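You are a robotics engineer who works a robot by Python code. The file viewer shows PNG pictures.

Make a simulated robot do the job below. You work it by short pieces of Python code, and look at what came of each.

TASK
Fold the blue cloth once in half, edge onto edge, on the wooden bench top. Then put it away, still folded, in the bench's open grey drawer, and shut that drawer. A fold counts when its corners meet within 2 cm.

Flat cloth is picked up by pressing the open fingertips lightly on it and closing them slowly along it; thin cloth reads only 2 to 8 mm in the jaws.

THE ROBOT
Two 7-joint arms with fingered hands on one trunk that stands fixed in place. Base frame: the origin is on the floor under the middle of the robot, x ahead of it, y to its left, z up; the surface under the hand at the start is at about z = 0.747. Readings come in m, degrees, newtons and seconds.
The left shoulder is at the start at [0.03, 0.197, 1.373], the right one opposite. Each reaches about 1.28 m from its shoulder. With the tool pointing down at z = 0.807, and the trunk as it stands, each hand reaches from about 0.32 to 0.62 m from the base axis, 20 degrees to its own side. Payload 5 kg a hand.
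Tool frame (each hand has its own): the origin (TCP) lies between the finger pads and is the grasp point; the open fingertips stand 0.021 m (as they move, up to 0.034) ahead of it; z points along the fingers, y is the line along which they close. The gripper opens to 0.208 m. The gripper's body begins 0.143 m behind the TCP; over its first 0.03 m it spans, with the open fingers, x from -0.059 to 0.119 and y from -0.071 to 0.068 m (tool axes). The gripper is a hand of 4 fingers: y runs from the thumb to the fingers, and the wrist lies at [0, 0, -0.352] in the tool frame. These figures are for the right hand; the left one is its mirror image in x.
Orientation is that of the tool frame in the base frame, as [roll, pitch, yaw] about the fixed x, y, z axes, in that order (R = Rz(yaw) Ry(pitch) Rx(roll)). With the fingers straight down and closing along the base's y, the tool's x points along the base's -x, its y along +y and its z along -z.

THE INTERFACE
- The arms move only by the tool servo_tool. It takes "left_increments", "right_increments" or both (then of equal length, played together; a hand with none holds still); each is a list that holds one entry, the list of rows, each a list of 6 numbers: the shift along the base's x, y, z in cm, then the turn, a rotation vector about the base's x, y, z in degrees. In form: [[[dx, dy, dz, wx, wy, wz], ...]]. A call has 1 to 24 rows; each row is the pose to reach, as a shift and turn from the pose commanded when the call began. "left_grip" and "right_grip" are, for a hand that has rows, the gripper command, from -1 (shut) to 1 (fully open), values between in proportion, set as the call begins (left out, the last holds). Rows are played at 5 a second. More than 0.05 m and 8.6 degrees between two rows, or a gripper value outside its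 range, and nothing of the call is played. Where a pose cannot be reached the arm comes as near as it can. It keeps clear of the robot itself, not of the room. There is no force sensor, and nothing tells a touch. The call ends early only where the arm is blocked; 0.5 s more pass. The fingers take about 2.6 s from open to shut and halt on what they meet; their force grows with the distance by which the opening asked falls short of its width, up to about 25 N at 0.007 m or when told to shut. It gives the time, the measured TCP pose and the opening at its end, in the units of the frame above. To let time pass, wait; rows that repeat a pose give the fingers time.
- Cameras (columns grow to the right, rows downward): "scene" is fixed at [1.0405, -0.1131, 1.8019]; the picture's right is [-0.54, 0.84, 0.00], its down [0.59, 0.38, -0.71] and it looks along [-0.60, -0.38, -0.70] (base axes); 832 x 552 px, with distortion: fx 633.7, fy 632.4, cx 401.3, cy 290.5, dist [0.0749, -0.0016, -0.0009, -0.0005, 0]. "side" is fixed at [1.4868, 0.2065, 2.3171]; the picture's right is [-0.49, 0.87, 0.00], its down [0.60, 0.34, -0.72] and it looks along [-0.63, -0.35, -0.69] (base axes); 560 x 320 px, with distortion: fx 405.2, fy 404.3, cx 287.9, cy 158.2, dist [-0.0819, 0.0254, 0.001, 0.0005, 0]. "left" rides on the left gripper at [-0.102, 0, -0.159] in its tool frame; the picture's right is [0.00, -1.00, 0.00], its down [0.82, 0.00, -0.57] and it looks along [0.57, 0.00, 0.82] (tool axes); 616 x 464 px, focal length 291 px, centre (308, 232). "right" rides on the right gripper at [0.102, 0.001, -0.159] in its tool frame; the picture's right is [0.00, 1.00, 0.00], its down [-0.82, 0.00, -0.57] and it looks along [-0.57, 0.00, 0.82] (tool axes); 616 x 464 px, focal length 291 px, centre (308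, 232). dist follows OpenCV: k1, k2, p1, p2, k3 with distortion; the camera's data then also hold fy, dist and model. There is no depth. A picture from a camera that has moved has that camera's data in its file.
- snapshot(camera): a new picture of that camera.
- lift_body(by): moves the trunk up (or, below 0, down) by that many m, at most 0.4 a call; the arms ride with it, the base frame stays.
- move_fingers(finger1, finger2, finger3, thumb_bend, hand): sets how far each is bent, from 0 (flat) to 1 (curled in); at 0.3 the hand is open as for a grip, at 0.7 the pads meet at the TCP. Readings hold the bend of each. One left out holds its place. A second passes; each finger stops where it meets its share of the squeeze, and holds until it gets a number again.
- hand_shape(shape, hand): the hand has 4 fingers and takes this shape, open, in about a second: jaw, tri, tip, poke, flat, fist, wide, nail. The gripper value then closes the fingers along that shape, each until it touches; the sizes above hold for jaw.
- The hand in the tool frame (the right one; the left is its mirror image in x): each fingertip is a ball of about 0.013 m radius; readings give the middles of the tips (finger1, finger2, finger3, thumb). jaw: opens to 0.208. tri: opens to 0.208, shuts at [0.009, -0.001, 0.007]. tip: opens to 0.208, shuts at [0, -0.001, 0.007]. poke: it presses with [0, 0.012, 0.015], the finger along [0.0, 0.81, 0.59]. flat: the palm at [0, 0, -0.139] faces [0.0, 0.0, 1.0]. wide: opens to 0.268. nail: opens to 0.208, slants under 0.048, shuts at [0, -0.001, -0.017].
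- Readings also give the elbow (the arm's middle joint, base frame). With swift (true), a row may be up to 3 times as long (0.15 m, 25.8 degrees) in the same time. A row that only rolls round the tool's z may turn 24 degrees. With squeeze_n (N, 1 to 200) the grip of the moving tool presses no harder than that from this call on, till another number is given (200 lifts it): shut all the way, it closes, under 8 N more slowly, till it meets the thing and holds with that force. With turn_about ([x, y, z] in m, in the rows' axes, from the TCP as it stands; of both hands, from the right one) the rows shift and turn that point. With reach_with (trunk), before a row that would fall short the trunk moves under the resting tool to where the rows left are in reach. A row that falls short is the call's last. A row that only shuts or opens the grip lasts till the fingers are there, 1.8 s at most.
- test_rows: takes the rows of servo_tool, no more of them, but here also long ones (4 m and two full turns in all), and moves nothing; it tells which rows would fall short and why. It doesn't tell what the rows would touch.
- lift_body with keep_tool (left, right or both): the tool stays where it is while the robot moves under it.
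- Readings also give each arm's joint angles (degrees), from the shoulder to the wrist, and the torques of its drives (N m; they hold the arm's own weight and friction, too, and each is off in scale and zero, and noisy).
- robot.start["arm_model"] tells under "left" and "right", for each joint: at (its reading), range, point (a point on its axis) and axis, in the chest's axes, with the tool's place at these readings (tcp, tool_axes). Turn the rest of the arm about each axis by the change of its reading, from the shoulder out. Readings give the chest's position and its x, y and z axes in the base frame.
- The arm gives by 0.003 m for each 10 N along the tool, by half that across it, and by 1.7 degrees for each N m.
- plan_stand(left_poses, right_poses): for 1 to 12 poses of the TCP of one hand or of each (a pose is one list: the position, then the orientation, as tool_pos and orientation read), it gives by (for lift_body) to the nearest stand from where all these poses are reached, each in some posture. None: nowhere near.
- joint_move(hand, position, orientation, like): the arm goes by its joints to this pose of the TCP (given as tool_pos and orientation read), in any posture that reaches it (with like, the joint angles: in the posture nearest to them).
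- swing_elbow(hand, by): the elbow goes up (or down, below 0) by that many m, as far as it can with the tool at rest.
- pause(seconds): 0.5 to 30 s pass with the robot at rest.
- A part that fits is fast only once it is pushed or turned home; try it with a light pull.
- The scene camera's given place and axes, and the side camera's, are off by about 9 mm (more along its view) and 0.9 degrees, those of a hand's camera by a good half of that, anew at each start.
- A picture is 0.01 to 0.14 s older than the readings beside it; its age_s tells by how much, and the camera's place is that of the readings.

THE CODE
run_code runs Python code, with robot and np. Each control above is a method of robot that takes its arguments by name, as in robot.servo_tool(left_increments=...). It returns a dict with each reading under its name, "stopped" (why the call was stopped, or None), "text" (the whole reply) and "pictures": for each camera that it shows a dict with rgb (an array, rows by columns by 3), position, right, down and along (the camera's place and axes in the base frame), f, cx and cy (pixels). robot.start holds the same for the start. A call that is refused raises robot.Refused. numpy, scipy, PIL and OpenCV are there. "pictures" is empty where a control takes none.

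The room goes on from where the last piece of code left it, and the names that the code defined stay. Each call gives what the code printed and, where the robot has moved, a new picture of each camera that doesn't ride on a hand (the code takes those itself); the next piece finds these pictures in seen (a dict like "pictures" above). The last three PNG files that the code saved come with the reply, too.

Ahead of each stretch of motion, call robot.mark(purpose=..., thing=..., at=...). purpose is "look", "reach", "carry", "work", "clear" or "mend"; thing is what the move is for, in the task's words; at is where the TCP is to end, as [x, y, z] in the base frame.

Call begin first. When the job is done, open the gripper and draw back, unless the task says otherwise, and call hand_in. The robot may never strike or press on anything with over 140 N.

Request:
begin()

```text
The code runs in /workdir/runs/start0.
t: 0.0
left_tool_pos: [0.6458, -0.0994, 1.0808]
left_orientation: [-179.9, -0.1, 180.0]
left_width: 0.2077
left_shape: jaw
left_bend: [0.3, 0.3, 0.3, 0.3]
left_fingertips: [[-0.0367, 0.1171, 0.0081], [0.0001, 0.1173, 0.0077], [0.0372, 0.1169, 0.0083], [0.0004, -0.1192, 0.0061]]
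left_joint angles: [-39.8, 49.6, -19.4, 95.9, -4.7, 45.0, 119.4]
left_joint torques: [-11.15, -37.59, -1.37, -17.87, -0.41, 0.23, 0.25]
left_elbow: [0.3356, 0.0659, 1.7168]
right_tool_pos: [0.4823, -0.55, 1.1614]
right_orientation: [179.9, 0.0, 179.9]
right_width: 0.2079
right_shape: jaw
right_bend: [0.3, 0.3, 0.3, 0.3]
right_fingertips: [[0.0375, 0.1161, 0.0089], [0.0003, 0.1162, 0.0095], [-0.037, 0.1162, 0.0089], [-0.0004, -0.1195, 0.0055]]
right_joint angles: [32.7, 11.1, 1.0, 112.0, -23.3, 48.3, -107.5]
right_joint torques: [-8.18, -37.06, 7.42, -15.24, 0.21, 0.28, -0.03]
right_elbow: [0.1424, -0.4262, 1.7823]
trunk travel left (down, up): [-0.225, 0.265]
chest position: [0.0045, -0.0025, 1.3706]
chest axes: [[1.0, 0.0, -0.0034], [0.0, 1.0, 0.0022], [0.0034, -0.0022, 1.0]]
at 0 s; pictures: scene, side
```

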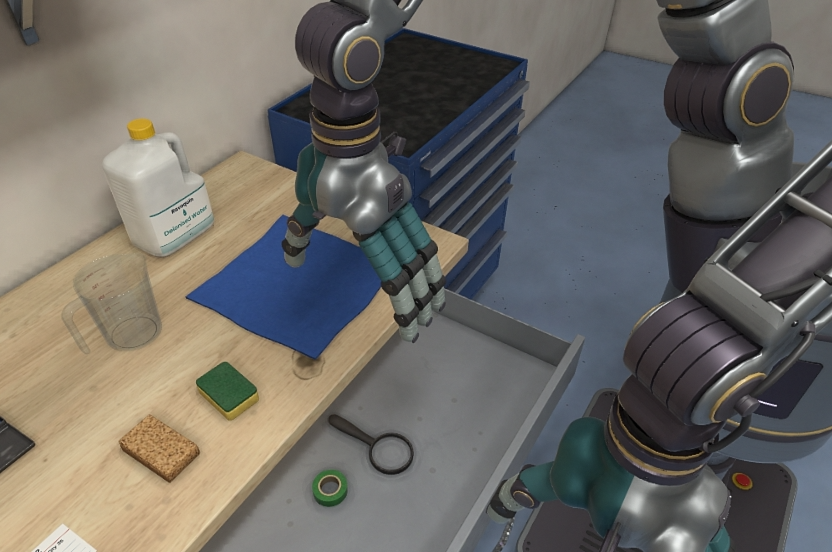

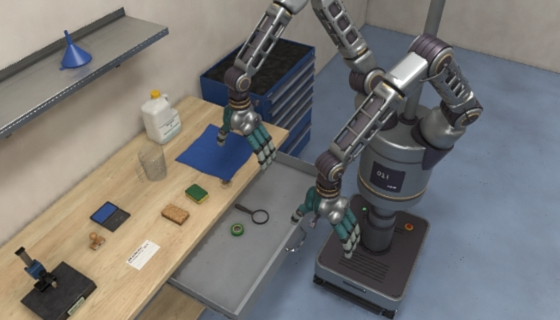

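```python
import numpy as np, cv2, json
from PIL import Image
print(robot.start.keys())
for k,v in robot.start.items():
    if k not in ('pictures','text'): print(k, v)
P={}
for c in ['scene','side','left','right']:
    r=robot.snapshot(camera=c)
    p=r['pictures'][c]; P[c]=p
    print(c,{k:v for k,v in p.items() if k!='rgb'})
Image.fromarray(P['scene']['rgb']).resize((1664,1104),Image.LANCZOS).save('scene.png')
Image.fromarray(P['left']['rgb']).resize((1232,928),Image.LANCZOS).save('left.png')
Image.fromarray(P['right']['rgb']).resize((1232,928),Image.LANCZOS).save('right.png')
```

```text
dict_keys(['stopped', 'text', 't', 'left_tool_pos', 'left_orientation', 'left_width', 'left_shape', 'left_bend', 'left_fingertips', 'left_joint angles', 'left_joint torques', 'left_elbow', 'right_tool_pos', 'right_orientation', 'right_width', 'right_shape', 'right_bend', 'right_fingertips', 'right_joint angles', 'right_joint torques', 'right_elbow', 'trunk travel left (down, up)', 'chest position', 'chest axes', 'pictures', 'arm_model'])
stopped None
t 0.0
left_tool_pos [0.6458, -0.0994, 1.0808]
left_orientation [-179.9, -0.1, 180.0]
left_width 0.2077
left_shape jaw
left_bend [0.3, 0.3, 0.3, 0.3]
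left_fingertips [[-0.0367, 0.1171, 0.0081], [0.0001, 0.1173, 0.0077], [0.0372, 0.1169, 0.0083], [0.0004, -0.1192, 0.0061]]
left_joint angles [-39.8, 49.6, -19.4, 95.9, -4.7, 45.0, 119.4]
left_joint torques [-11.15, -37.59, -1.37, -17.87, -0.41, 0.23, 0.25]
left_elbow [0.3356, 0.0659, 1.7168]
right_tool_pos [0.4823, -0.55, 1.1614]
right_orientation [179.9, 0.0, 179.9]
right_width 0.2079
right_shape jaw
right_bend [0.3, 0.3, 0.3, 0.3]
right_fingertips [[0.0375, 0.1161, 0.0089], [0.0003, 0.1162, 0.0095], [-0.037, 0.1162, 0.0089], [-0.0004, -0.1195, 0.0055]]
right_joint angles [32.7, 11.1, 1.0, 112.0, -23.3, 48.3, -107.5]
right_joint torques [-8.18, -37.06, 7.42, -15.24, 0.21, 0.28, -0.03]
right_elbow [0.1424, -0.4262, 1.7823]
trunk travel left (down, up) [-0.225, 0.265]
chest position [0.0045, -0.0025, 1.3706]
chest axes [[1.0, 0.0, -0.0034], [0.0, 1.0, 0.0022], [0.0034, -0.0022, 1.0]]
arm_model {'left': {'at': [-39.78, 49.61, -19.38, 95.91, -4.71, 45.03, 119.37], 'range': [[-129.0, 129.0], [-84.0, 118.0], [-147.0, 147.0], [2.0, 147.0], [-164.0, 164.0], [-115.0, 115.0], [-172.0, 172.0]], 'point': [[0.0259, 0.1385, -0.1657], [0.0254, 0.1999, 0.0014], [0.109, 0.1664, 0.1131], [0.3336, 0.0719, 0.3468], [0.4493, 0.0108, 0.2782], [0.6357, -0.0941, 0.0674], [0.6361, -0.0944, -0.0026]], 'axis': [[-0.0032, 0.345, 0.9386], [0.6407, 0.7214, -0.263], [-0.5827, 0.2338, -0.7783], [0.4384, 0.8968, -0.0589], [-0.6207, 0.3495, 0.7019], [0.4904, 0.8715, -0.0004], [-0.0058, 0.0037, 1.0]], 'slides': [False, False, False, False, False, False, False], 'tcp': [0.6378, -0.0954, -0.2847], 'tool_axes': [[-1.0, 0.0, -0.0058], [0.0, 1.0, -0.0037], [0.0058, -0.0037, -1.0]]}, 'right': {'at': [32.74, 11.09, 1.05, 112.02, -23.27, 48.27, -107.45], 'range': [[-129.0, 129.0], [-84.0, 118.0], [-147.0, 147.0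], [2.0, 147.0], [-164.0, 164.0], [-115.0, 115.0], [-172.0, 172.0]], 'point': [[0.0259, -0.1331, -0.1651], [0.0254, -0.1938, 0.0022], [0.0482, -0.2558, 0.1296], [0.1374, -0.4186, 0.4117], [0.2584, -0.4746, 0.3481], [0.4734, -0.5426, 0.1497], [0.4738, -0.5428, 0.0797]], 'axis': [[0.0032, 0.3408, -0.9401], [0.5398, 0.7908, 0.2885], [0.1588, -0.4322, 0.8877], [0.5246, 0.7986, 0.295], [0.7158, -0.2262, -0.6606], [0.2999, 0.954, -0.0016], [0.0058, -0.0035, -1.0]], 'slides': [False, False, False, False, False, False, False], 'tcp': [0.4754, -0.5438, -0.2025], 'tool_axes': [[-1.0, 0.0, -0.0058], [0.0, 1.0, -0.0036], [0.0058, -0.0035, -1.0]]}}
scene {'position': array([ 1.0405, -0.1131,  1.8019]), 'right': array([-0.5408,  0.8412,  0.    ]), 'down': array([ 0.592 ,  0.3806, -0.7104]), 'along': array([-0.5975, -0.3842, -0.7038]), 'f': 633.7, 'cx': 401.3, 'cy': 290.5, 'fy': 632.4, 'dist': array([ 0.0749, -0.0016, -0.0009, -0.0005,  0.    ]), 'model': 'radial', 'age_s': 0.066}
side {'position': array([1.4868, 0.2065, 2.3171]), 'right': array([-0.486,  0.874,  0.   ]), 'down': array([ 0.6037,  0.3357, -0.723 ]), 'along': array([-0.6319, -0.3514, -0.6908]), 'f': 405.2, 'cx': 287.9, 'cy': 158.2, 'fy': 404.3, 'dist': array([-0.0819,  0.0254,  0.001 ,  0.0005,  0.    ]), 'model': 'radial', 'age_s': 0.096}
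left {'position': array([ 0.7474, -0.1003,  1.2382]), 'right': array([ 0.0042, -1.    , -0.0011]), 'down': array([-0.8206, -0.0041,  0.5715]), 'along': array([-0.5715, -0.0016, -0.8206]), 'f': 290.7, 'cx': 308.0, 'cy': 232.0, 'age_s': 0.026}
right {'position': array([ 0.3814, -0.5499,  1.3217]), 'right': array([0.0056, 1.    , 0.002 ]), 'down': array([ 0.8212, -0.0058,  0.5705]), 'along': array([ 0.5705, -0.0015, -0.8213]), 'f': 290.7, 'cx': 308.0, 'cy': 232.0, 'age_s': 0.048}
at 0 s; pictures: scene.png, left.png, right.png
```

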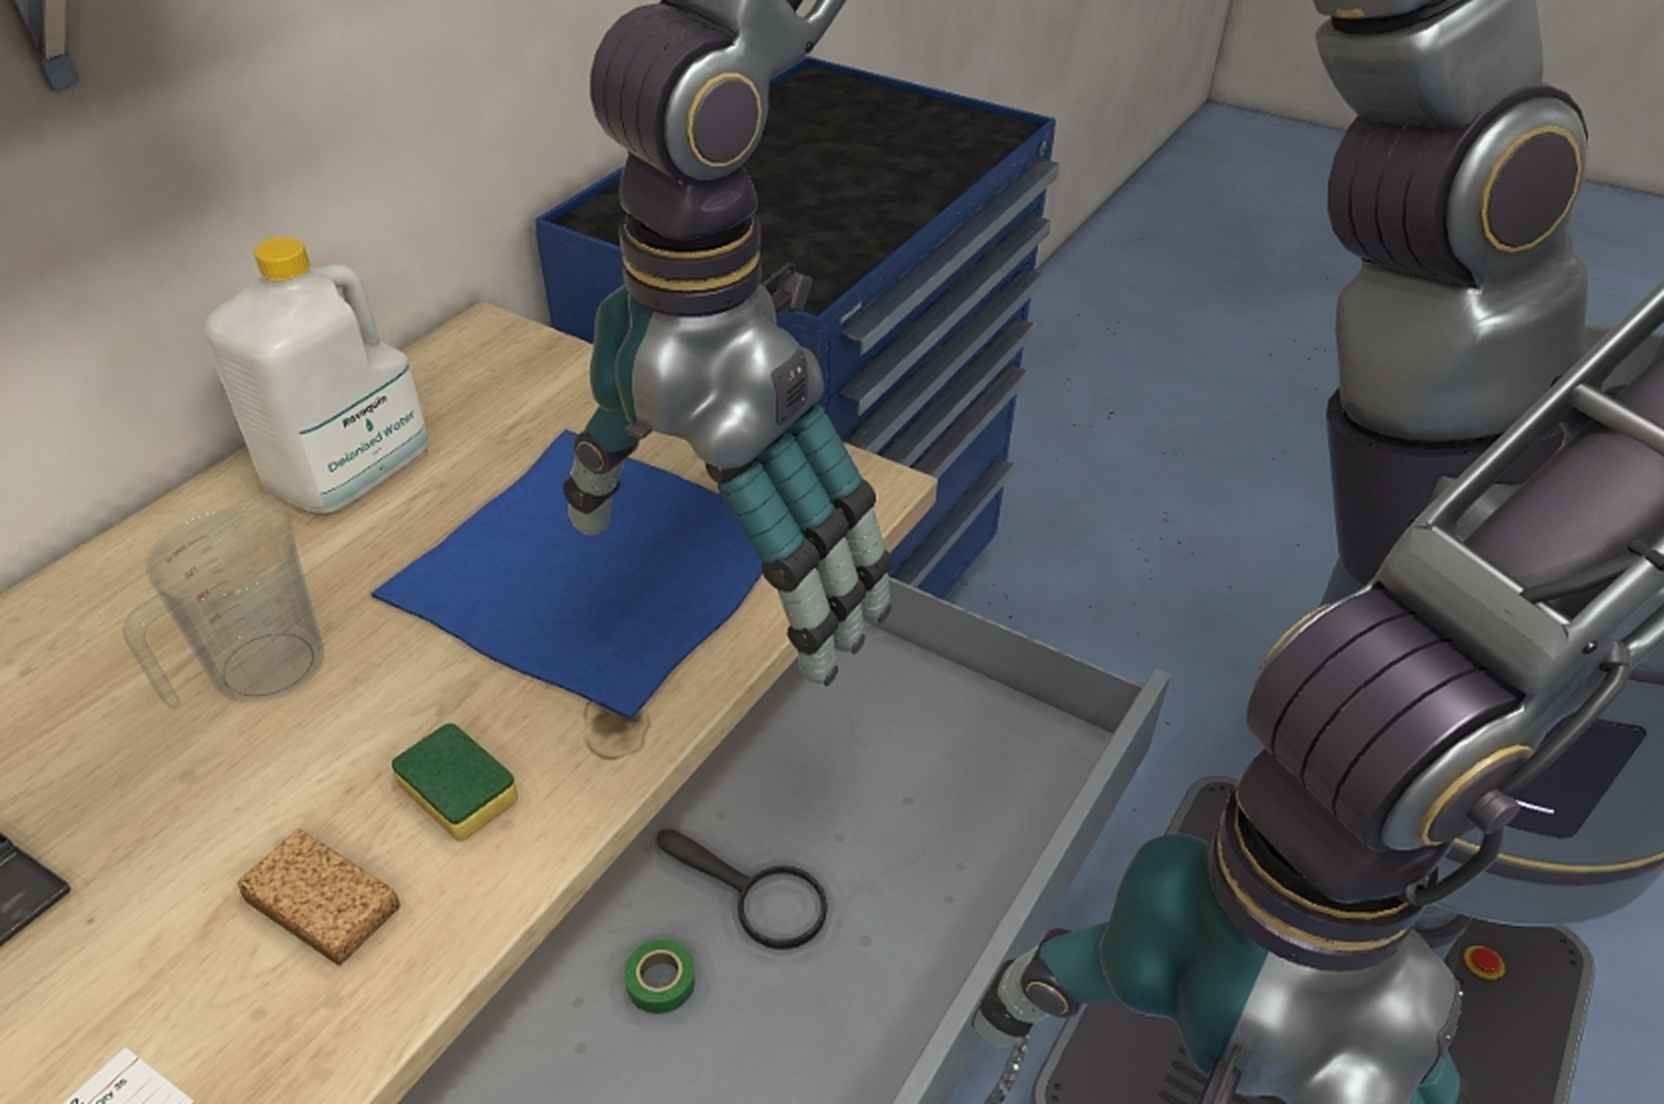

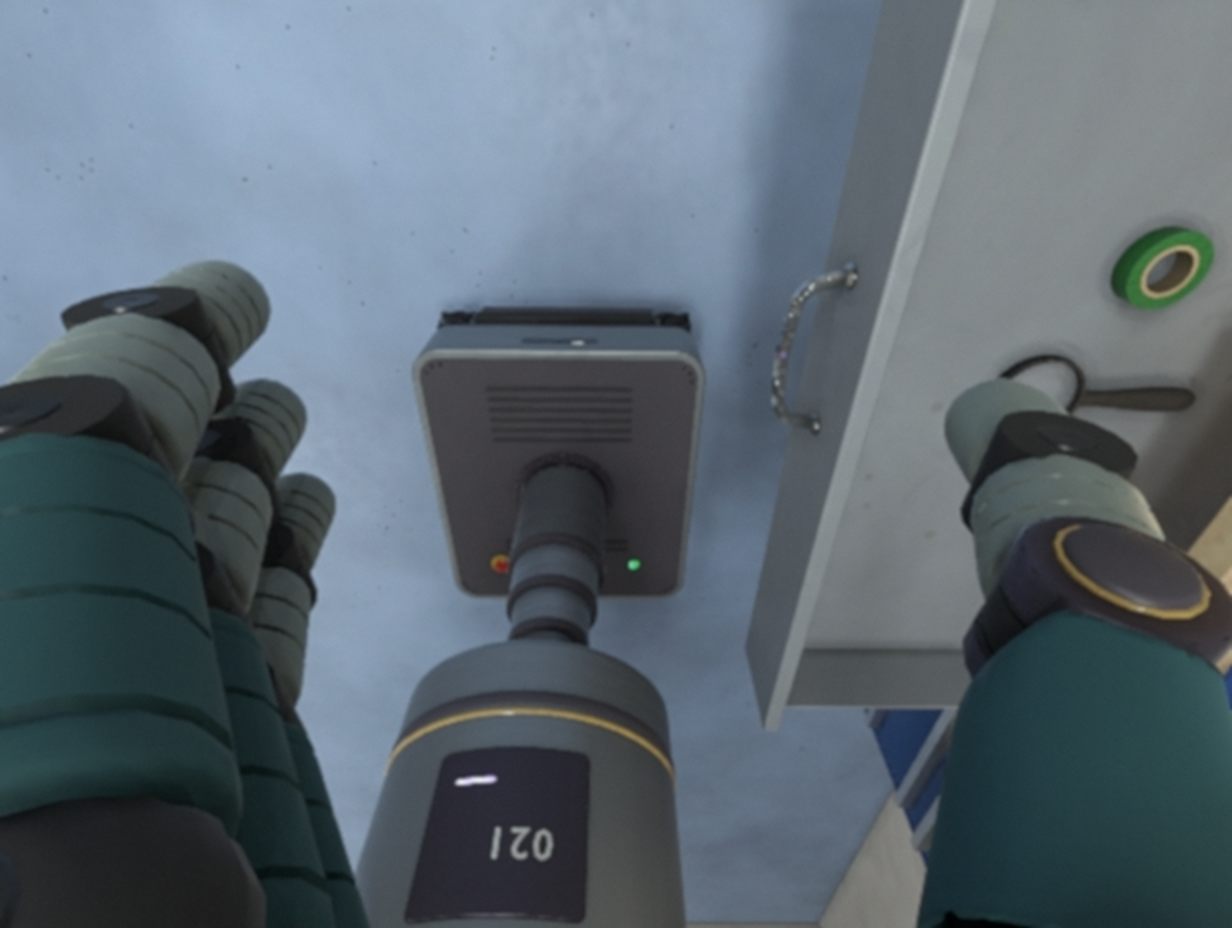

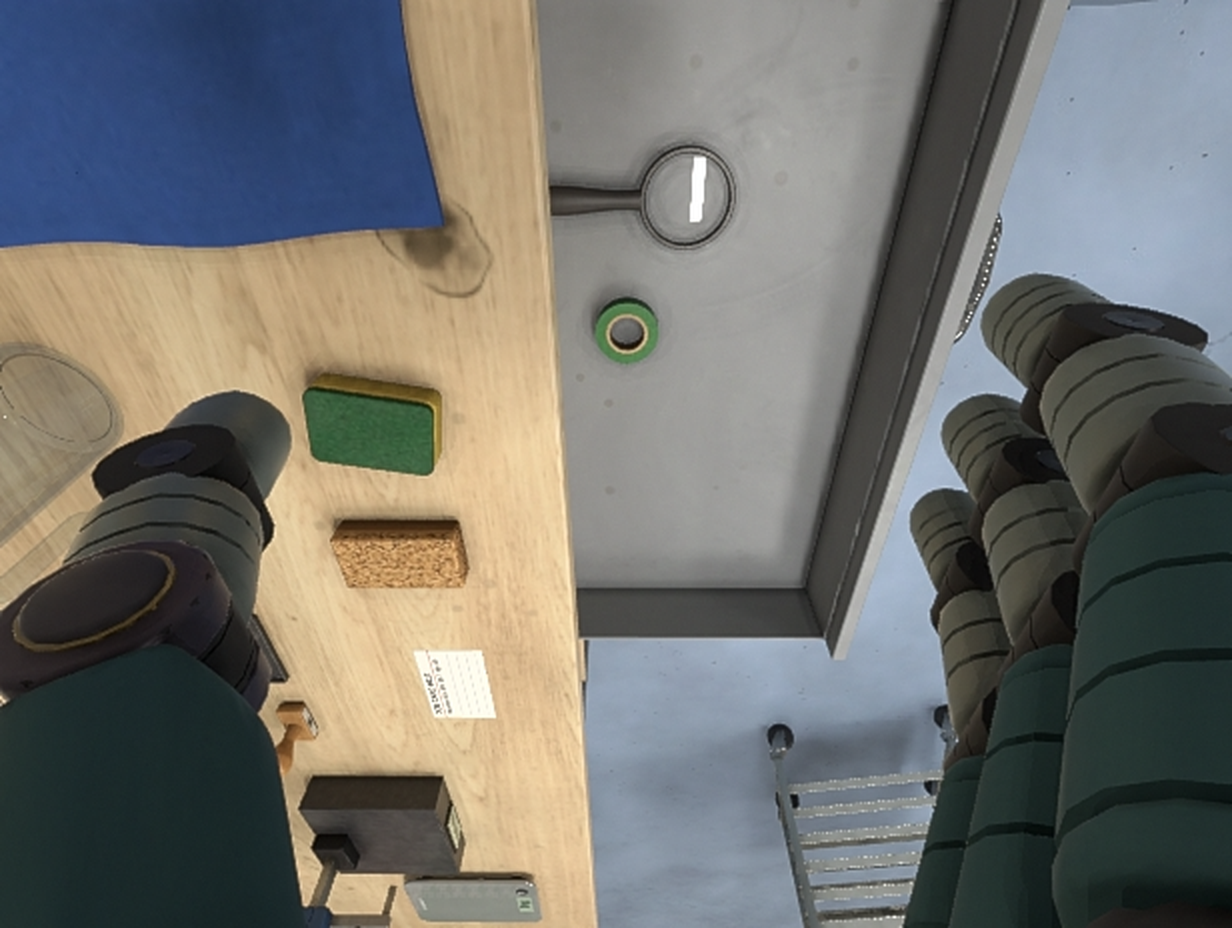

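```python
from scipy.spatial.transform import Rotation as Rot
from scipy.optimize import least_squares
def camR(p): return np.array([p['right'],p['down'],p['along']],float)
def K(p): return np.array([[p['f'],0,p['cx']],[0,p.get('fy',p['f']),p['cy']],[0,0,1.]])
def D(p): return np.array(p.get('dist',np.zeros(5)),float)
def ray(p,u,v):
    n=cv2.undistortPoints(np.array([[[u,v]]],float),K(p),D(p))[0,0]
    d=camR(p).T@np.array([n[0],n[1],1]); return np.array(p['position'],float),d/np.linalg.norm(d)
def onz(p,u,v,z):
    o,d=ray(p,u,v); return o+d*(z-o[2])/d[2]
def proj(p,X):
    X=np.atleast_2d(np.array(X,float)); Xc=(X-p['position'])@camR(p).T
    return cv2.projectPoints(Xc,np.zeros(3),np.zeros(3),K(p),D(p))[0][:,0,:]
def tri(obs):
    A=np.zeros((3,3));b=np.zeros(3);rs=[]
    for p,u,v in obs:
        o,d=ray(p,u,v);M=np.eye(3)-np.outer(d,d);A+=M;b+=M@o;rs.append((o,M))
    X=np.linalg.solve(A,b); return X,[round(float(np.linalg.norm(M@(X-o))),4) for o,M in rs]
def crop(p,box,s,name,grid=None):
    im=Image.fromarray(p['rgb']).crop(box); im=im.resize((im.width*s,im.height*s),Image.BICUBIC); im.save(name)
np.set_printoptions(precision=4,suppress=True)
S=P['scene'];Sd=P['side'];L=P['left'];R=P['right']
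h=lambda u,v:((u+.5)/2-.5,(v+.5)/2-.5)
for n,uv in dict(A=(374,595),B=(567,430),C=(632,717),benchc=(936,480),benchback=(482,302),be=(400,1075)).items():
    print(n,onz(S,*h(*uv),0.747))
print('C right',onz(R,*h(443,226),0.747), tri([(S,*h(632,717)),(R,*h(443,226))]))
print('edge right',onz(R,*h(530,0),0.747),onz(R,*h(585,900),0.747))
print('tape',tri([(S,*h(659,968)),(R,*h(627,332)),(L,*h(1170,271))]))
print('lens',tri([(S,*h(782,905)),(R,*h(688,197))]))
print('front top near end',tri([(S,*h(1163,674)),(L,*h(771,728))]))
crop(Sd,(140,80,400,320),5,'side.png')
crop(S,(160,180,480,400),5,'scene.png')
```

```text
A [ 0.433  -1.0954  0.747 ]
B [ 0.073 -1.111  0.747]
C [ 0.4164 -0.7311  0.747 ]
benchc [-0.1036 -0.6457  0.747 ]
benchback [-0.0973 -1.419   0.747 ]
be [ 0.8228 -0.6544  0.747 ]
C right [ 0.5076 -0.7118  0.747 ] (array([ 0.4812, -0.6749,  0.8551]), [0.0066, 0.0066])
edge right [ 0.3425 -0.6154  0.747 ] [ 2.11   -0.6374  0.747 ]
tape (array([ 0.6169, -0.5396,  0.7522]), [0.0173, 0.0055, 0.0155])
lens (array([ 0.4944, -0.483 ,  0.7036]), [0.0048, 0.0048])
front top near end (array([ 0.2169, -0.2518,  0.9219]), [0.0001, 0.0001])
at 0 s; pictures: side.png, scene.png
```

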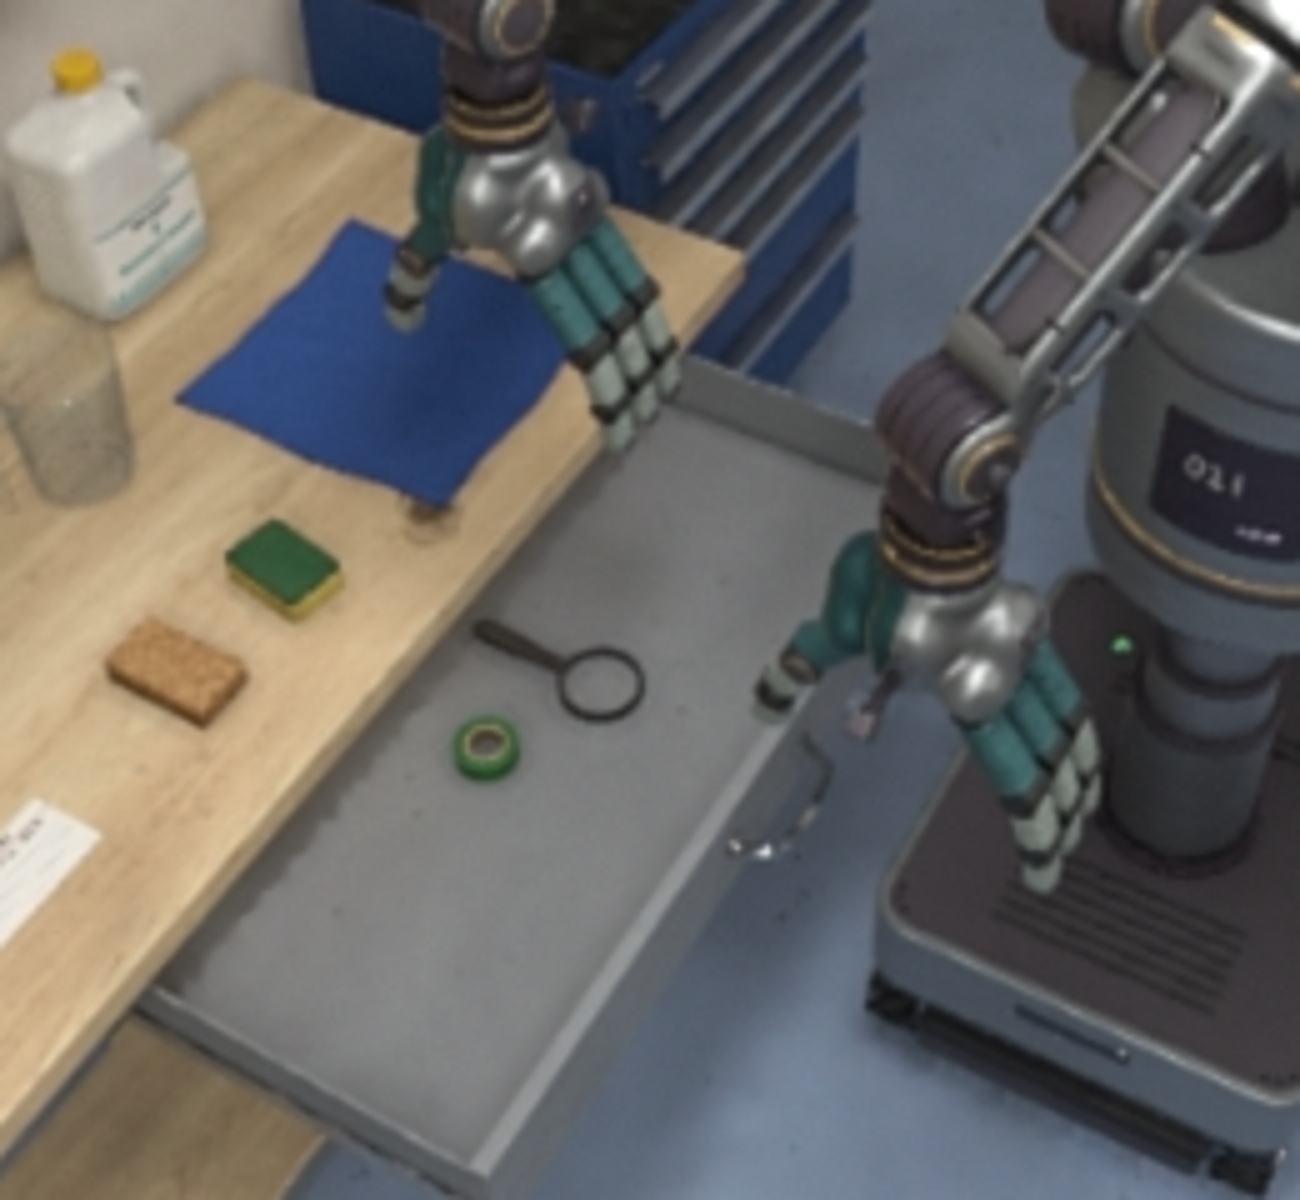

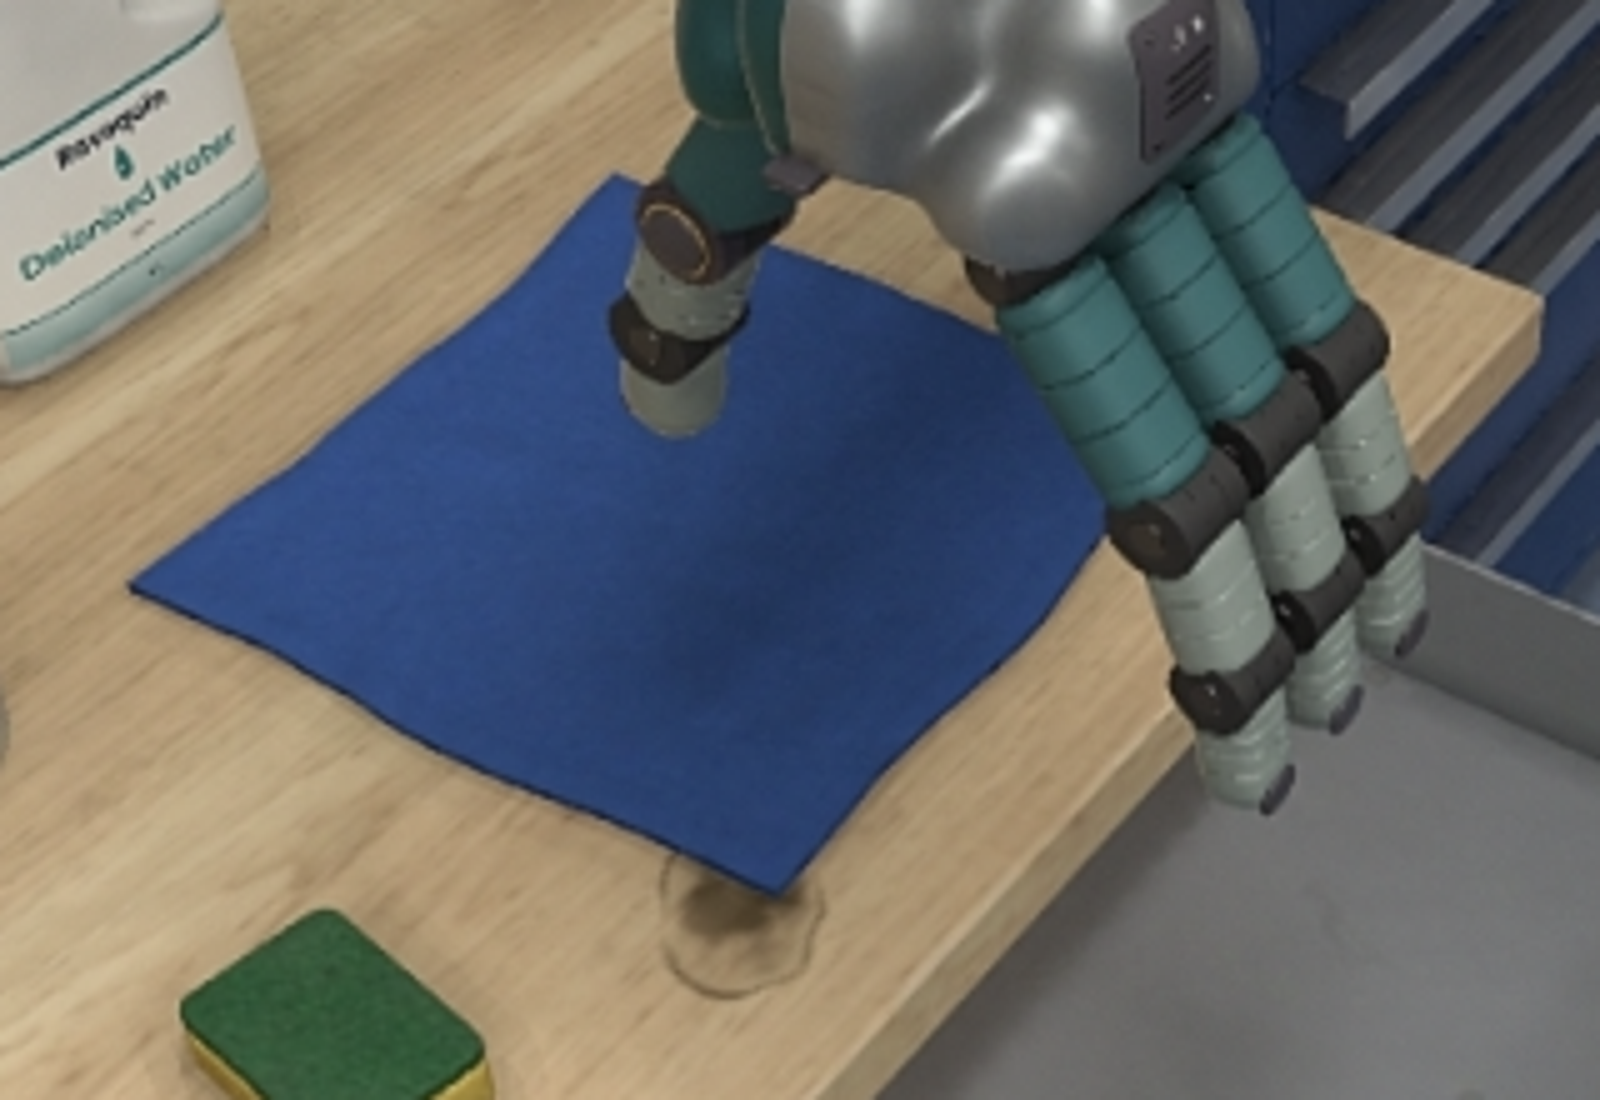

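```python
crop(R,(100,60,400,380),5,'a.png')
crop(S,(20,330,440,552),4,'b.png')
crop(L,(350,0,616,400),4,'c.png')
```

```text
at 0 s; pictures: a.png, b.png, c.png
```

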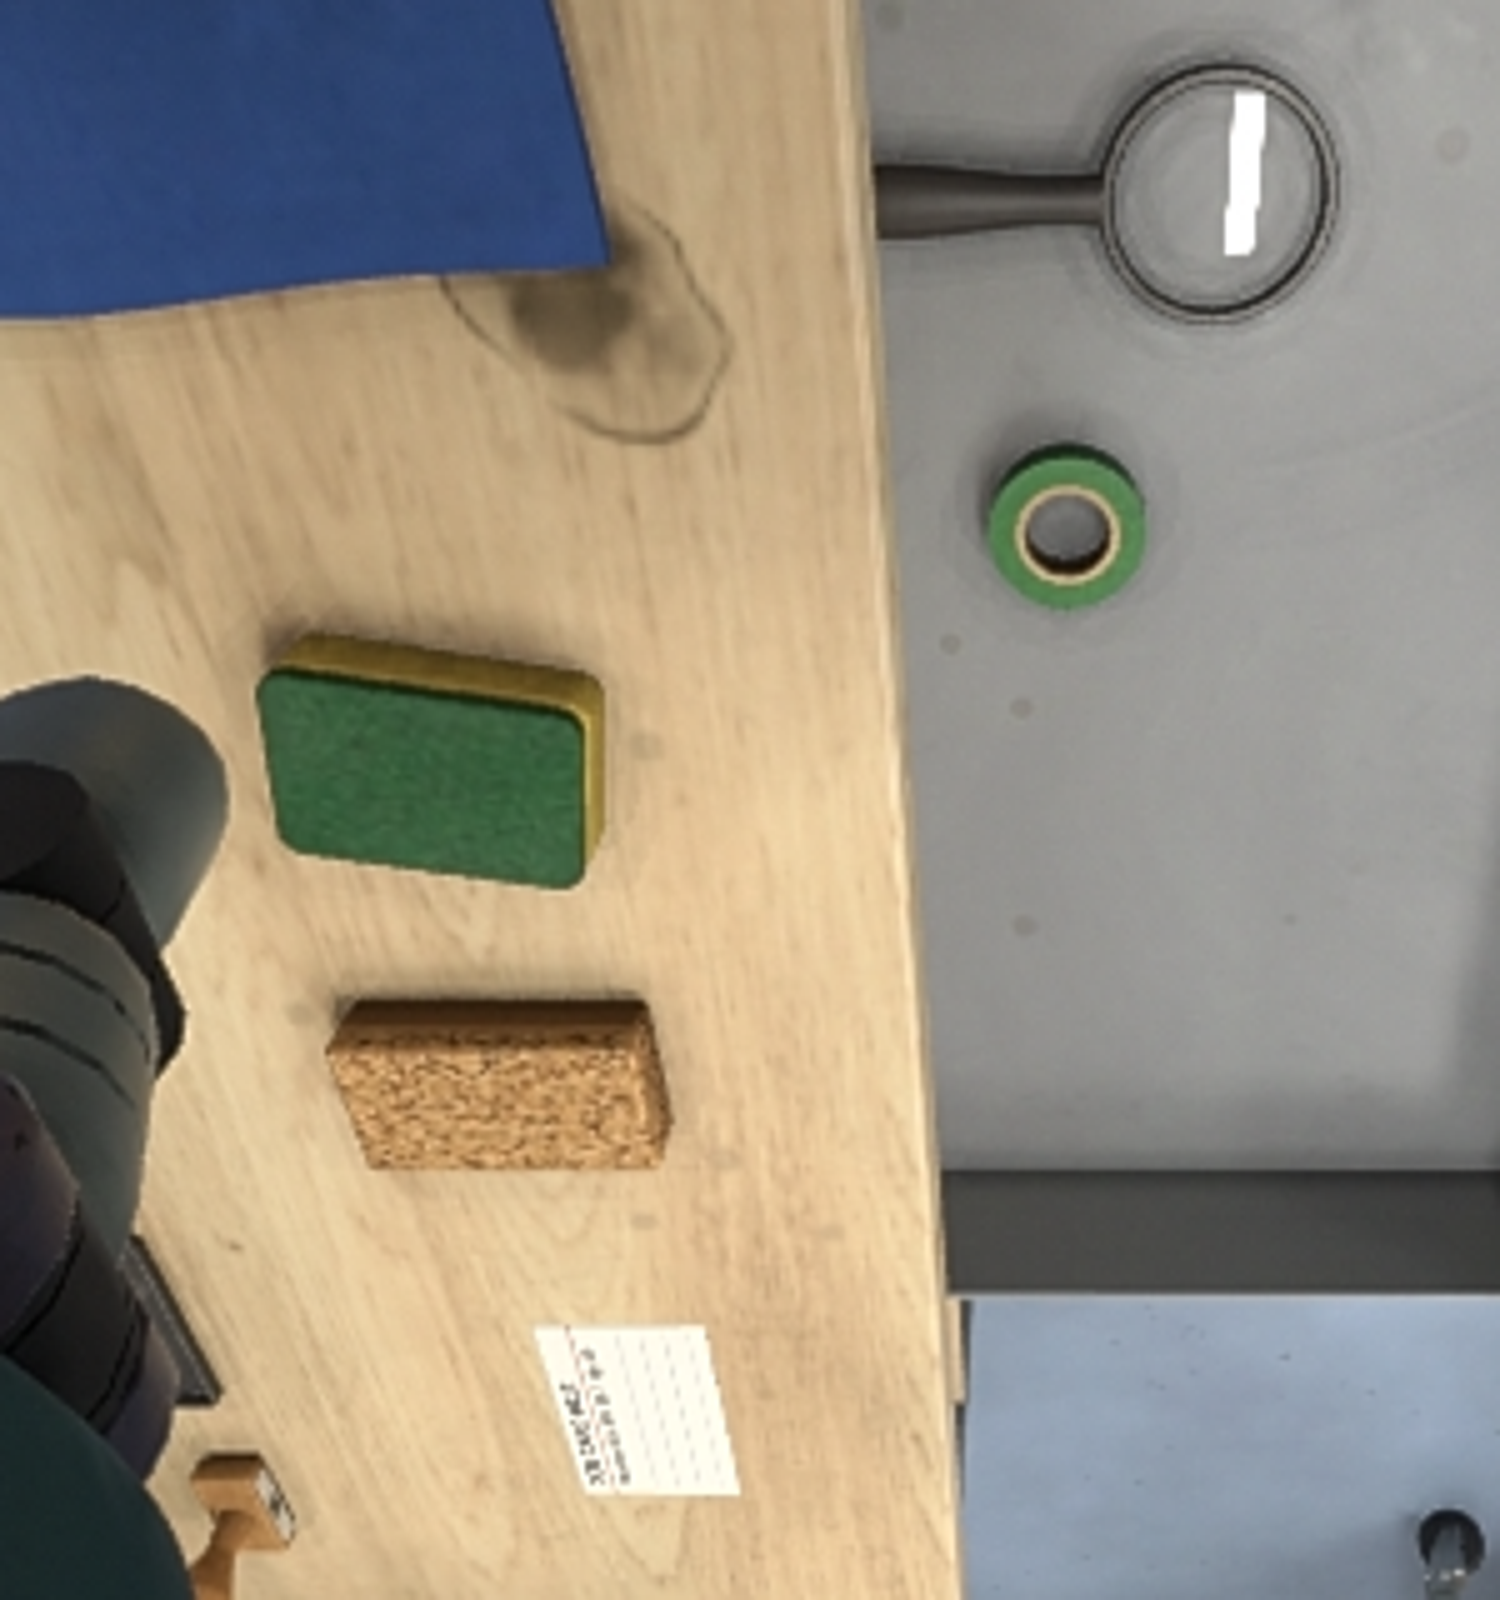

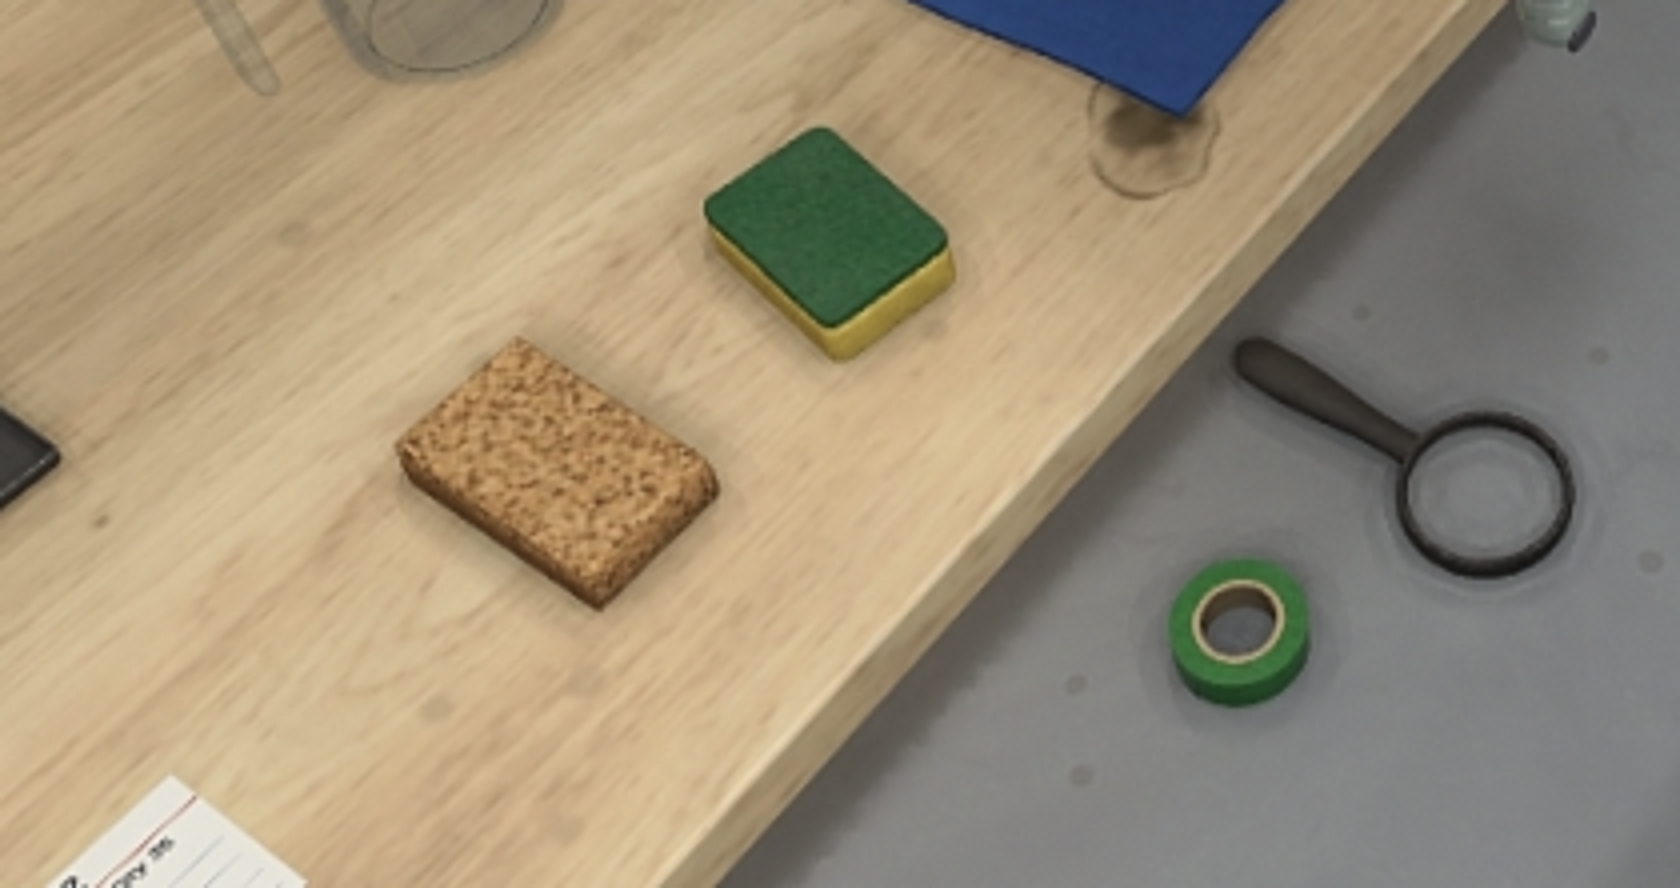

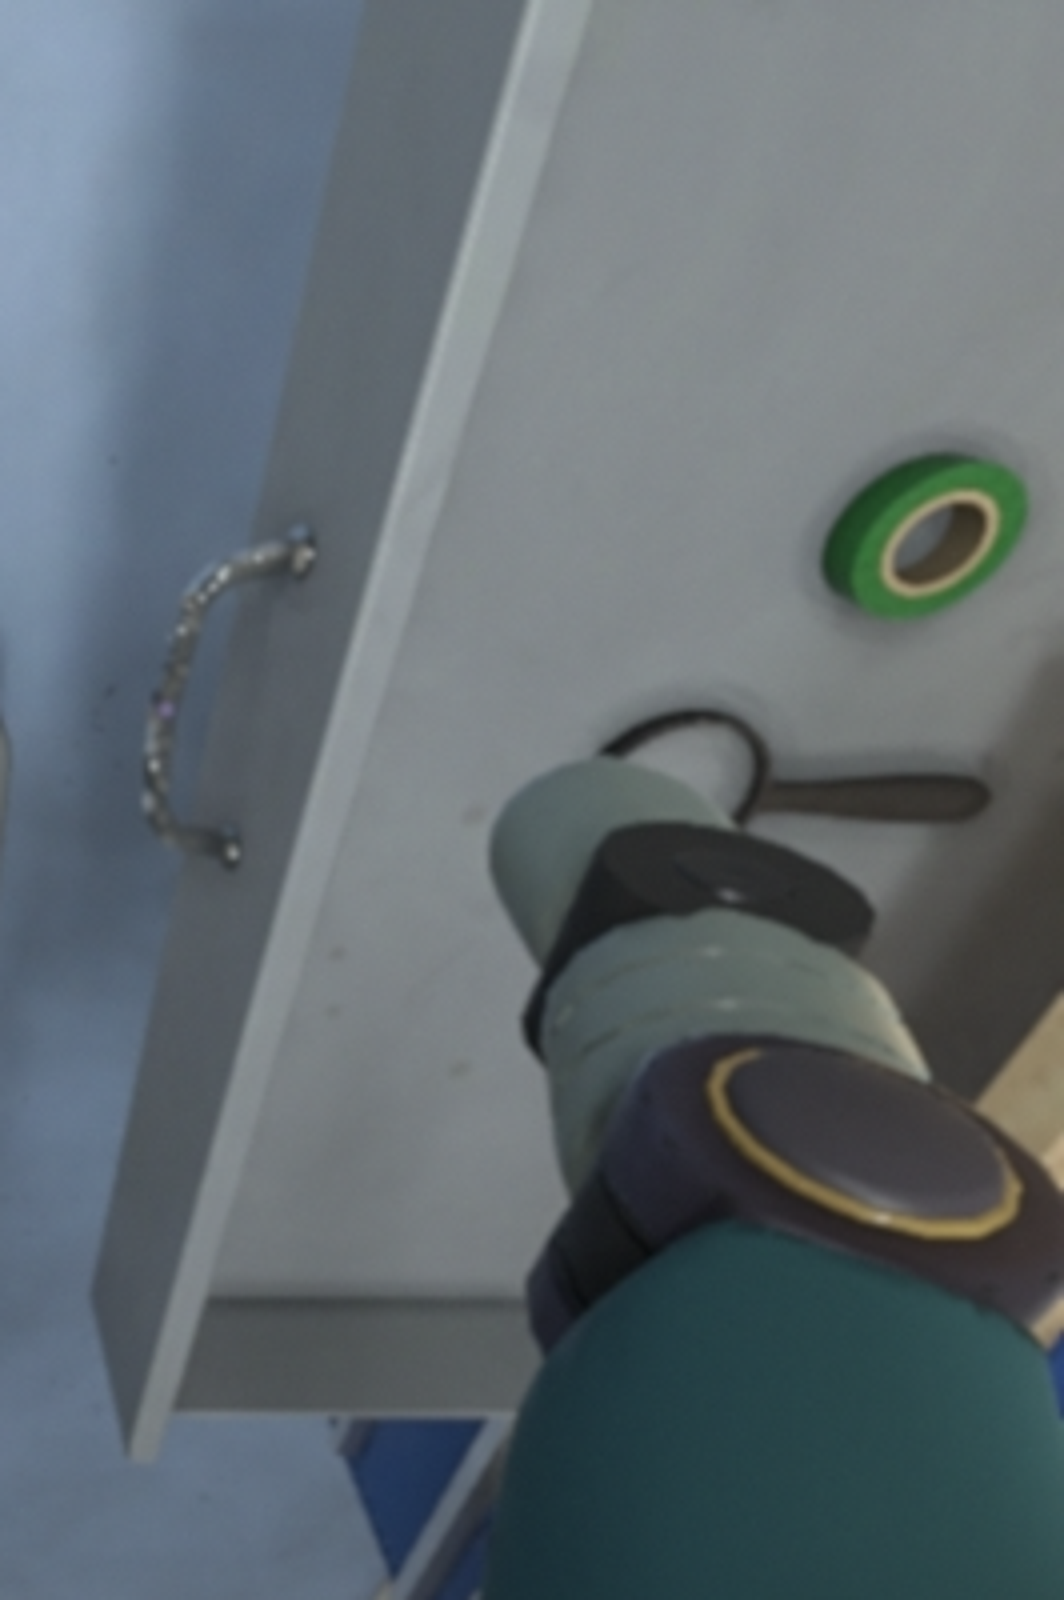

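```python
def cp(x0,y0,s): return lambda u,v:(x0+(u+.5)/s-.5,y0+(v+.5)/s-.5)
ra=cp(100,60,5); sb=cp(20,330,4); lc=cp(350,0,4); sc=cp(160,180,5); sd=cp(140,80,5)
def Rm(o): return Rot.from_euler('xyz',o,degrees=True).as_matrix()
st=robot.start
def tips(st,hand): return np.array(st[hand+'_tool_pos'])+np.array(st[hand+'_fingertips'])@Rm(st[hand+'_orientation']).T
pics={'S0':('scene',S),'D0':('side',Sd),'L0':('left',L),'R0':('right',R)}
pts={ # name:(plane,obs)
 'C':('cloth',[('S0',sc(781,893)),('R0',ra(609,264)),('D0',sd(448,505))]),
 'A':('cloth',[('S0',sc(130,585)),('D0',sd(177,400))]),
 'B':('cloth',[('S0',sc(615,173)),('D0',sd(351,218))]),
 'bc':('bench',[('S0',sc(1541,297)),('D0',sd(743,258))]),
 'sp1':('bench',[('S0',sb(934,328)),('R0',ra(646,745))]),
 'sp2':('bench',[('S0',sb(437,707)),('R0',ra(643,1221))]),
 'sp3':('bench',[('S0',sb(100,520)),('R0',ra(235,1246))]),
 'sp4':('bench',[('S0',sb(293,234)),('R0',ra(303,1014))]),
 'pap':('bench',[('S0',sb(171,774)),('R0',ra(535,1326)),('D0',sd(38,800))]),
 'pap2':('bench',[('R0',ra(705,1325)),('D0',sd(101,836))]),
 'd1':('floor',[('S0',sb(1076,684)),('R0',ra(951,644))]),
 'd2':('floor',[('S0',sb(1081,775)),('R0',ra(1021,708))]),
 'd3':('floor',[('S0',sb(1651,561)),('R0',ra(1453,145)),('L0',lc(474,815))]),
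 'd4':('floor',[('S0',sb(1361,313)),('R0',ra(889,16))]),
 'd5':('floor',[('S0',sb(1599,355)),('R0',h(696,62))]),
 'tape':(None,[('S0',sb(1238,621)),('R0',ra(1067,535)),('L0',lc(941,544)),('D0',sd(486,741))]),
 'lens':(None,[('S0',sb(1486,493)),('R0',ra(1220,194)),('D0',sd(601,683))]),
 'spo':(None,[('S0',sb(826,226)),('R0',ra(425,778)),('D0',sd(283,561))]),
 'f0':('ft',[('S0',h(1163,673)),('L0',lc(141,1461))]),
 'f1':('ft',[('R0',h(838,658)),('D0',sd(480,1176))]),
 'h1':(None,[('L0',lc(303,552)),('D0',sd(733,848))]),
}
tr=tips(st,'right'); tl=tips(st,'left')
print(tr,tl)
print(proj(S,tr)*5-np.array([800,900]), proj(Sd,tr)*5-np.array([700,400]),proj(Sd,tl)*5-np.array([700,400]), proj(R,tr)*2,proj(L,tl)*2)
known=[]
cams=['scene','side','left','right']
def adj(p,c,x):
    q=dict(p); Rc=camR(p); Rc=Rot.from_rotvec(x[3:]).as_matrix()@Rc
    q['position']=np.array(p['position'])+camR(p).T@x[:3]; q['right'],q['down'],q['along']=Rc; return q
planes={'bench':0.87,'floor':0.747,'ft':0.85}
def BA(verbose=True):
    names=list(pts); pl=list(planes)
    X0=[tri([(pics[k][1],*uv) for k,uv in pts[n][1]])[0] for n in names]
    x0=np.r_[np.zeros(24),[planes[k] for k in pl],np.ravel(X0)]
    def res(x,show=False):
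        cx={c:x[6*i:6*i+6] for i,c in enumerate(cams)}
        Z=dict(zip(pl,x[24:24+len(pl)])); Z['cloth']=Z['bench']+0.003
        X=x[24+len(pl):].reshape(-1,3); r=[]
        for c in cams:
            s=1 if c in('scene','side') else .55
            r+=list(cx[c][:3]/(np.array([.005,.005,.008])*s))+list(cx[c][3:]/(np.radians(.55)*s))
        r.append((Z['floor']-0.747)/0.004)
        Q={k:adj(p,c,cx[c]) for k,(c,p) in pics.items()}
        for n,Xi in zip(names,X):
            if pts[n][0]: r.append((Xi[2]-Z[pts[n][0]])/0.0007)
            for k,uv in pts[n][1]:
                e=proj(Q[k],Xi)[0]-uv; r+=list(e/0.6)
                if show and np.linalg.norm(e)>1: print('  res',n,k,e)
        for k,Xk,uv,s in known:
            e=proj(Q[k],Xk)[0]-uv; r+=list(e/s)
            if show: print('  known',k,e)
        return np.array(r)
    o=least_squares(res,x0,loss='soft_l1',f_scale=2,x_scale=0.01)
    res(o.x,verbose); x=o.x
    cov=np.linalg.inv(o.jac.T@o.jac)
    CX={c:x[6*i:6*i+6] for i,c in enumerate(cams)}
    Z=dict(zip(pl,x[24:24+len(pl)])); W=dict(zip(names,x[24+len(pl):].reshape(-1,3)))
    if verbose:
        for c in cams: print(c,CX[c][:3],np.degrees(CX[c][3:]))
        print(Z,np.sqrt(np.diag(cov))[24:24+len(pl)])
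        for n in W: print(n,W[n])
    return CX,Z,W
CX,Z,W=BA()
```

```text
[[ 0.445  -0.4338  1.1527]
 [ 0.4822 -0.4338  1.1521]
 [ 0.5195 -0.4338  1.1527]
 [ 0.4825 -0.6695  1.1557]] [[ 0.6825  0.0177  1.0724]
 [ 0.6457  0.0179  1.0729]
 [ 0.6086  0.0175  1.0724]
 [ 0.6454 -0.2186  1.0749]]
[[1383.4394  507.1745]
 [1318.0047  583.8091]
 [1248.9416  661.3315]
 [ 679.1553  289.6004]] [[675.4931 388.572 ]
 [652.6476 416.3499]
 [628.9409 443.896 ]
 [418.0359 320.9243]] [[1056.6671  882.7353]
 [1076.7855  844.2066]
 [1095.4989  806.9651]
 [ 788.6395  715.4408]] [[1001.9146  314.8988]
 [ 960.0133  420.6831]
 [ 927.5066  507.6537]
 [ 258.6582  431.0732]] [[219.0439 322.9645]
 [260.3179 429.4932]
 [296.7474 514.3827]
 [972.6047 436.4343]]
  res sp4 S0 [1.4186 3.781 ]
  res sp4 R0 [-59.5153   0.8213]
scene [-0.0044 -0.0089 -0.0006] [-1.2621 -0.1412  0.4696]
side [-0.0001  0.0003 -0.0056] [ 0.2471 -0.2937  0.1683]
left [-0.0001  0.0008  0.0019] [ 0.0427 -0.0252  0.0326]
right [ 0.0015 -0.0005  0.0102] [-0.0062  0.3693  0.2864]
{'bench': np.float64(0.902487603339066), 'floor': np.float64(0.7484870499597968), 'ft': np.float64(0.8578724982538989)} [0.003  0.0032 0.0038]
C [ 0.4758 -0.6661  0.9055]
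A [ 0.4906 -0.9872  0.9055]
B [ 0.1692 -1.0087  0.9055]
bc [ 0.007  -0.6006  0.9025]
sp1 [ 0.6259 -0.6817  0.9023]
sp2 [ 0.853  -0.7187  0.9025]
sp3 [ 0.869  -0.8936  0.9024]
sp4 [ 0.7427 -0.9403  0.9024]
pap [ 0.9203 -0.7775  0.9027]
pap2 [ 0.9218 -0.7031  0.9024]
d1 [ 0.6647 -0.5922  0.7486]
d2 [ 0.6957 -0.5627  0.7486]
d3 [ 0.4724 -0.408   0.7484]
d4 [ 0.432  -0.6035  0.7484]
d5 [ 0.388  -0.4886  0.7485]
tape [ 0.6085 -0.5431  0.7672]
lens [ 0.4869 -0.49    0.7545]
spo [ 0.6225 -0.7435  0.9269]
f0 [ 0.1049 -0.2825  0.8579]
f1 [ 0.9945 -0.2807  0.8578]
h1 [ 0.6126 -0.2771  0.7963]
at 0 s; pictures: none, as the robot has not moved
```

```python
pts.pop('sp4')
known=[('S0',tr[0],sc(1392,612),1.5),('S0',tr[1],sc(1318,688),1.5),('S0',tr[2],sc(1244,766),1.5),('S0',tr[3],sc(674,390),1.5),
       ('D0',tr[2],sd(620,432),1.5),('D0',tr[3],sd(405,313),1.5),('D0',tl[0],sd(1042,874),1.5),('D0',tl[3],sd(774,700),1.5)]
CX,Z,W=BA()
def cal(p,c): return adj(p,c,CX[c])
S_,D_,R_,L_=cal(S,'scene'),cal(Sd,'side'),cal(R,'right'),cal(L,'left')
zb=Z['bench']
def ony(p,u,v,y):
    o,d=ray(p,u,v); return o+d*(y-o[1])/d[1]
print('back corner',onz(S_,*h(482,302),zb),onz(S_,*h(0,590),zb))
print('jug base',onz(S_,*h(325,515),zb),onz(S_,*h(428,455),zb),onz(S_,*h(265,490),zb))
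print('cup base',onz(S_,*h(270,660),zb))
print('cap',tri([(S_,*h(281,250)),(D_,*sd(77,65))]))
crop(Sd,(0,0,280,200),5,'a.png')
```

```text
known S0 [-1.8626 -0.3904]
  known S0 [-0.1926 -0.1819]
  known S0 [ 0.733  -0.1622]
  known S0 [ 1.3421 -0.3621]
  known D0 [-0.285   0.8633]
  known D0 [0.6203 0.146 ]
  known D0 [ 0.4535 -0.2568]
  known D0 [0.7366 1.3336]
scene [-0.0001 -0.0087 -0.0007] [-1.2792 -0.0507  0.2518]
side [ 0.0007  0.0012 -0.0052] [ 0.2266 -0.3334  0.0061]
left [-0.0005  0.001   0.0014] [ 0.0421  0.0138 -0.0581]
right [ 0.0005 -0.0016  0.0106] [0.1281 0.1678 0.0218]
{'bench': np.float64(0.9034888541893412), 'floor': np.float64(0.7506408788085991), 'ft': np.float64(0.8601888940491754)} [0.0027 0.0032 0.0037]
C [ 0.4752 -0.6643  0.9067]
A [ 0.4882 -0.9864  0.9065]
B [ 0.167  -1.0069  0.9065]
bc [ 0.0072 -0.5976  0.9035]
sp1 [ 0.6246 -0.6802  0.9034]
sp2 [ 0.8514 -0.718   0.9035]
sp3 [ 0.8671 -0.8927  0.9033]
pap [ 0.9187 -0.777   0.9036]
pap2 [ 0.9201 -0.7023  0.9034]
d1 [ 0.6641 -0.5907  0.7507]
d2 [ 0.6951 -0.5613  0.7507]
d3 [ 0.4729 -0.4065  0.7506]
d4 [ 0.4322 -0.6013  0.7506]
d5 [ 0.3887 -0.4867  0.7507]
tape [ 0.6082 -0.5415  0.7691]
lens [ 0.4872 -0.4883  0.7567]
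spo [ 0.6209 -0.7418  0.928 ]
f0 [ 0.1077 -0.2801  0.8602]
f1 [ 0.9948 -0.2803  0.8601]
h1 [ 0.6126 -0.2765  0.7973]
back corner [ 0.0093 -1.2865  0.9035] [ 0.6805 -1.2966  0.9035]
jug base [ 0.4267 -1.123   0.9035] [ 0.2894 -1.1078  0.9035] [ 0.4329 -1.2095  0.9035]
cup base [ 0.6037 -1.0009  0.9035]
cap (array([ 0.3505, -1.1682,  1.1703]), [0.0001, 0.0001])
at 0 s; pictures: a.png
```

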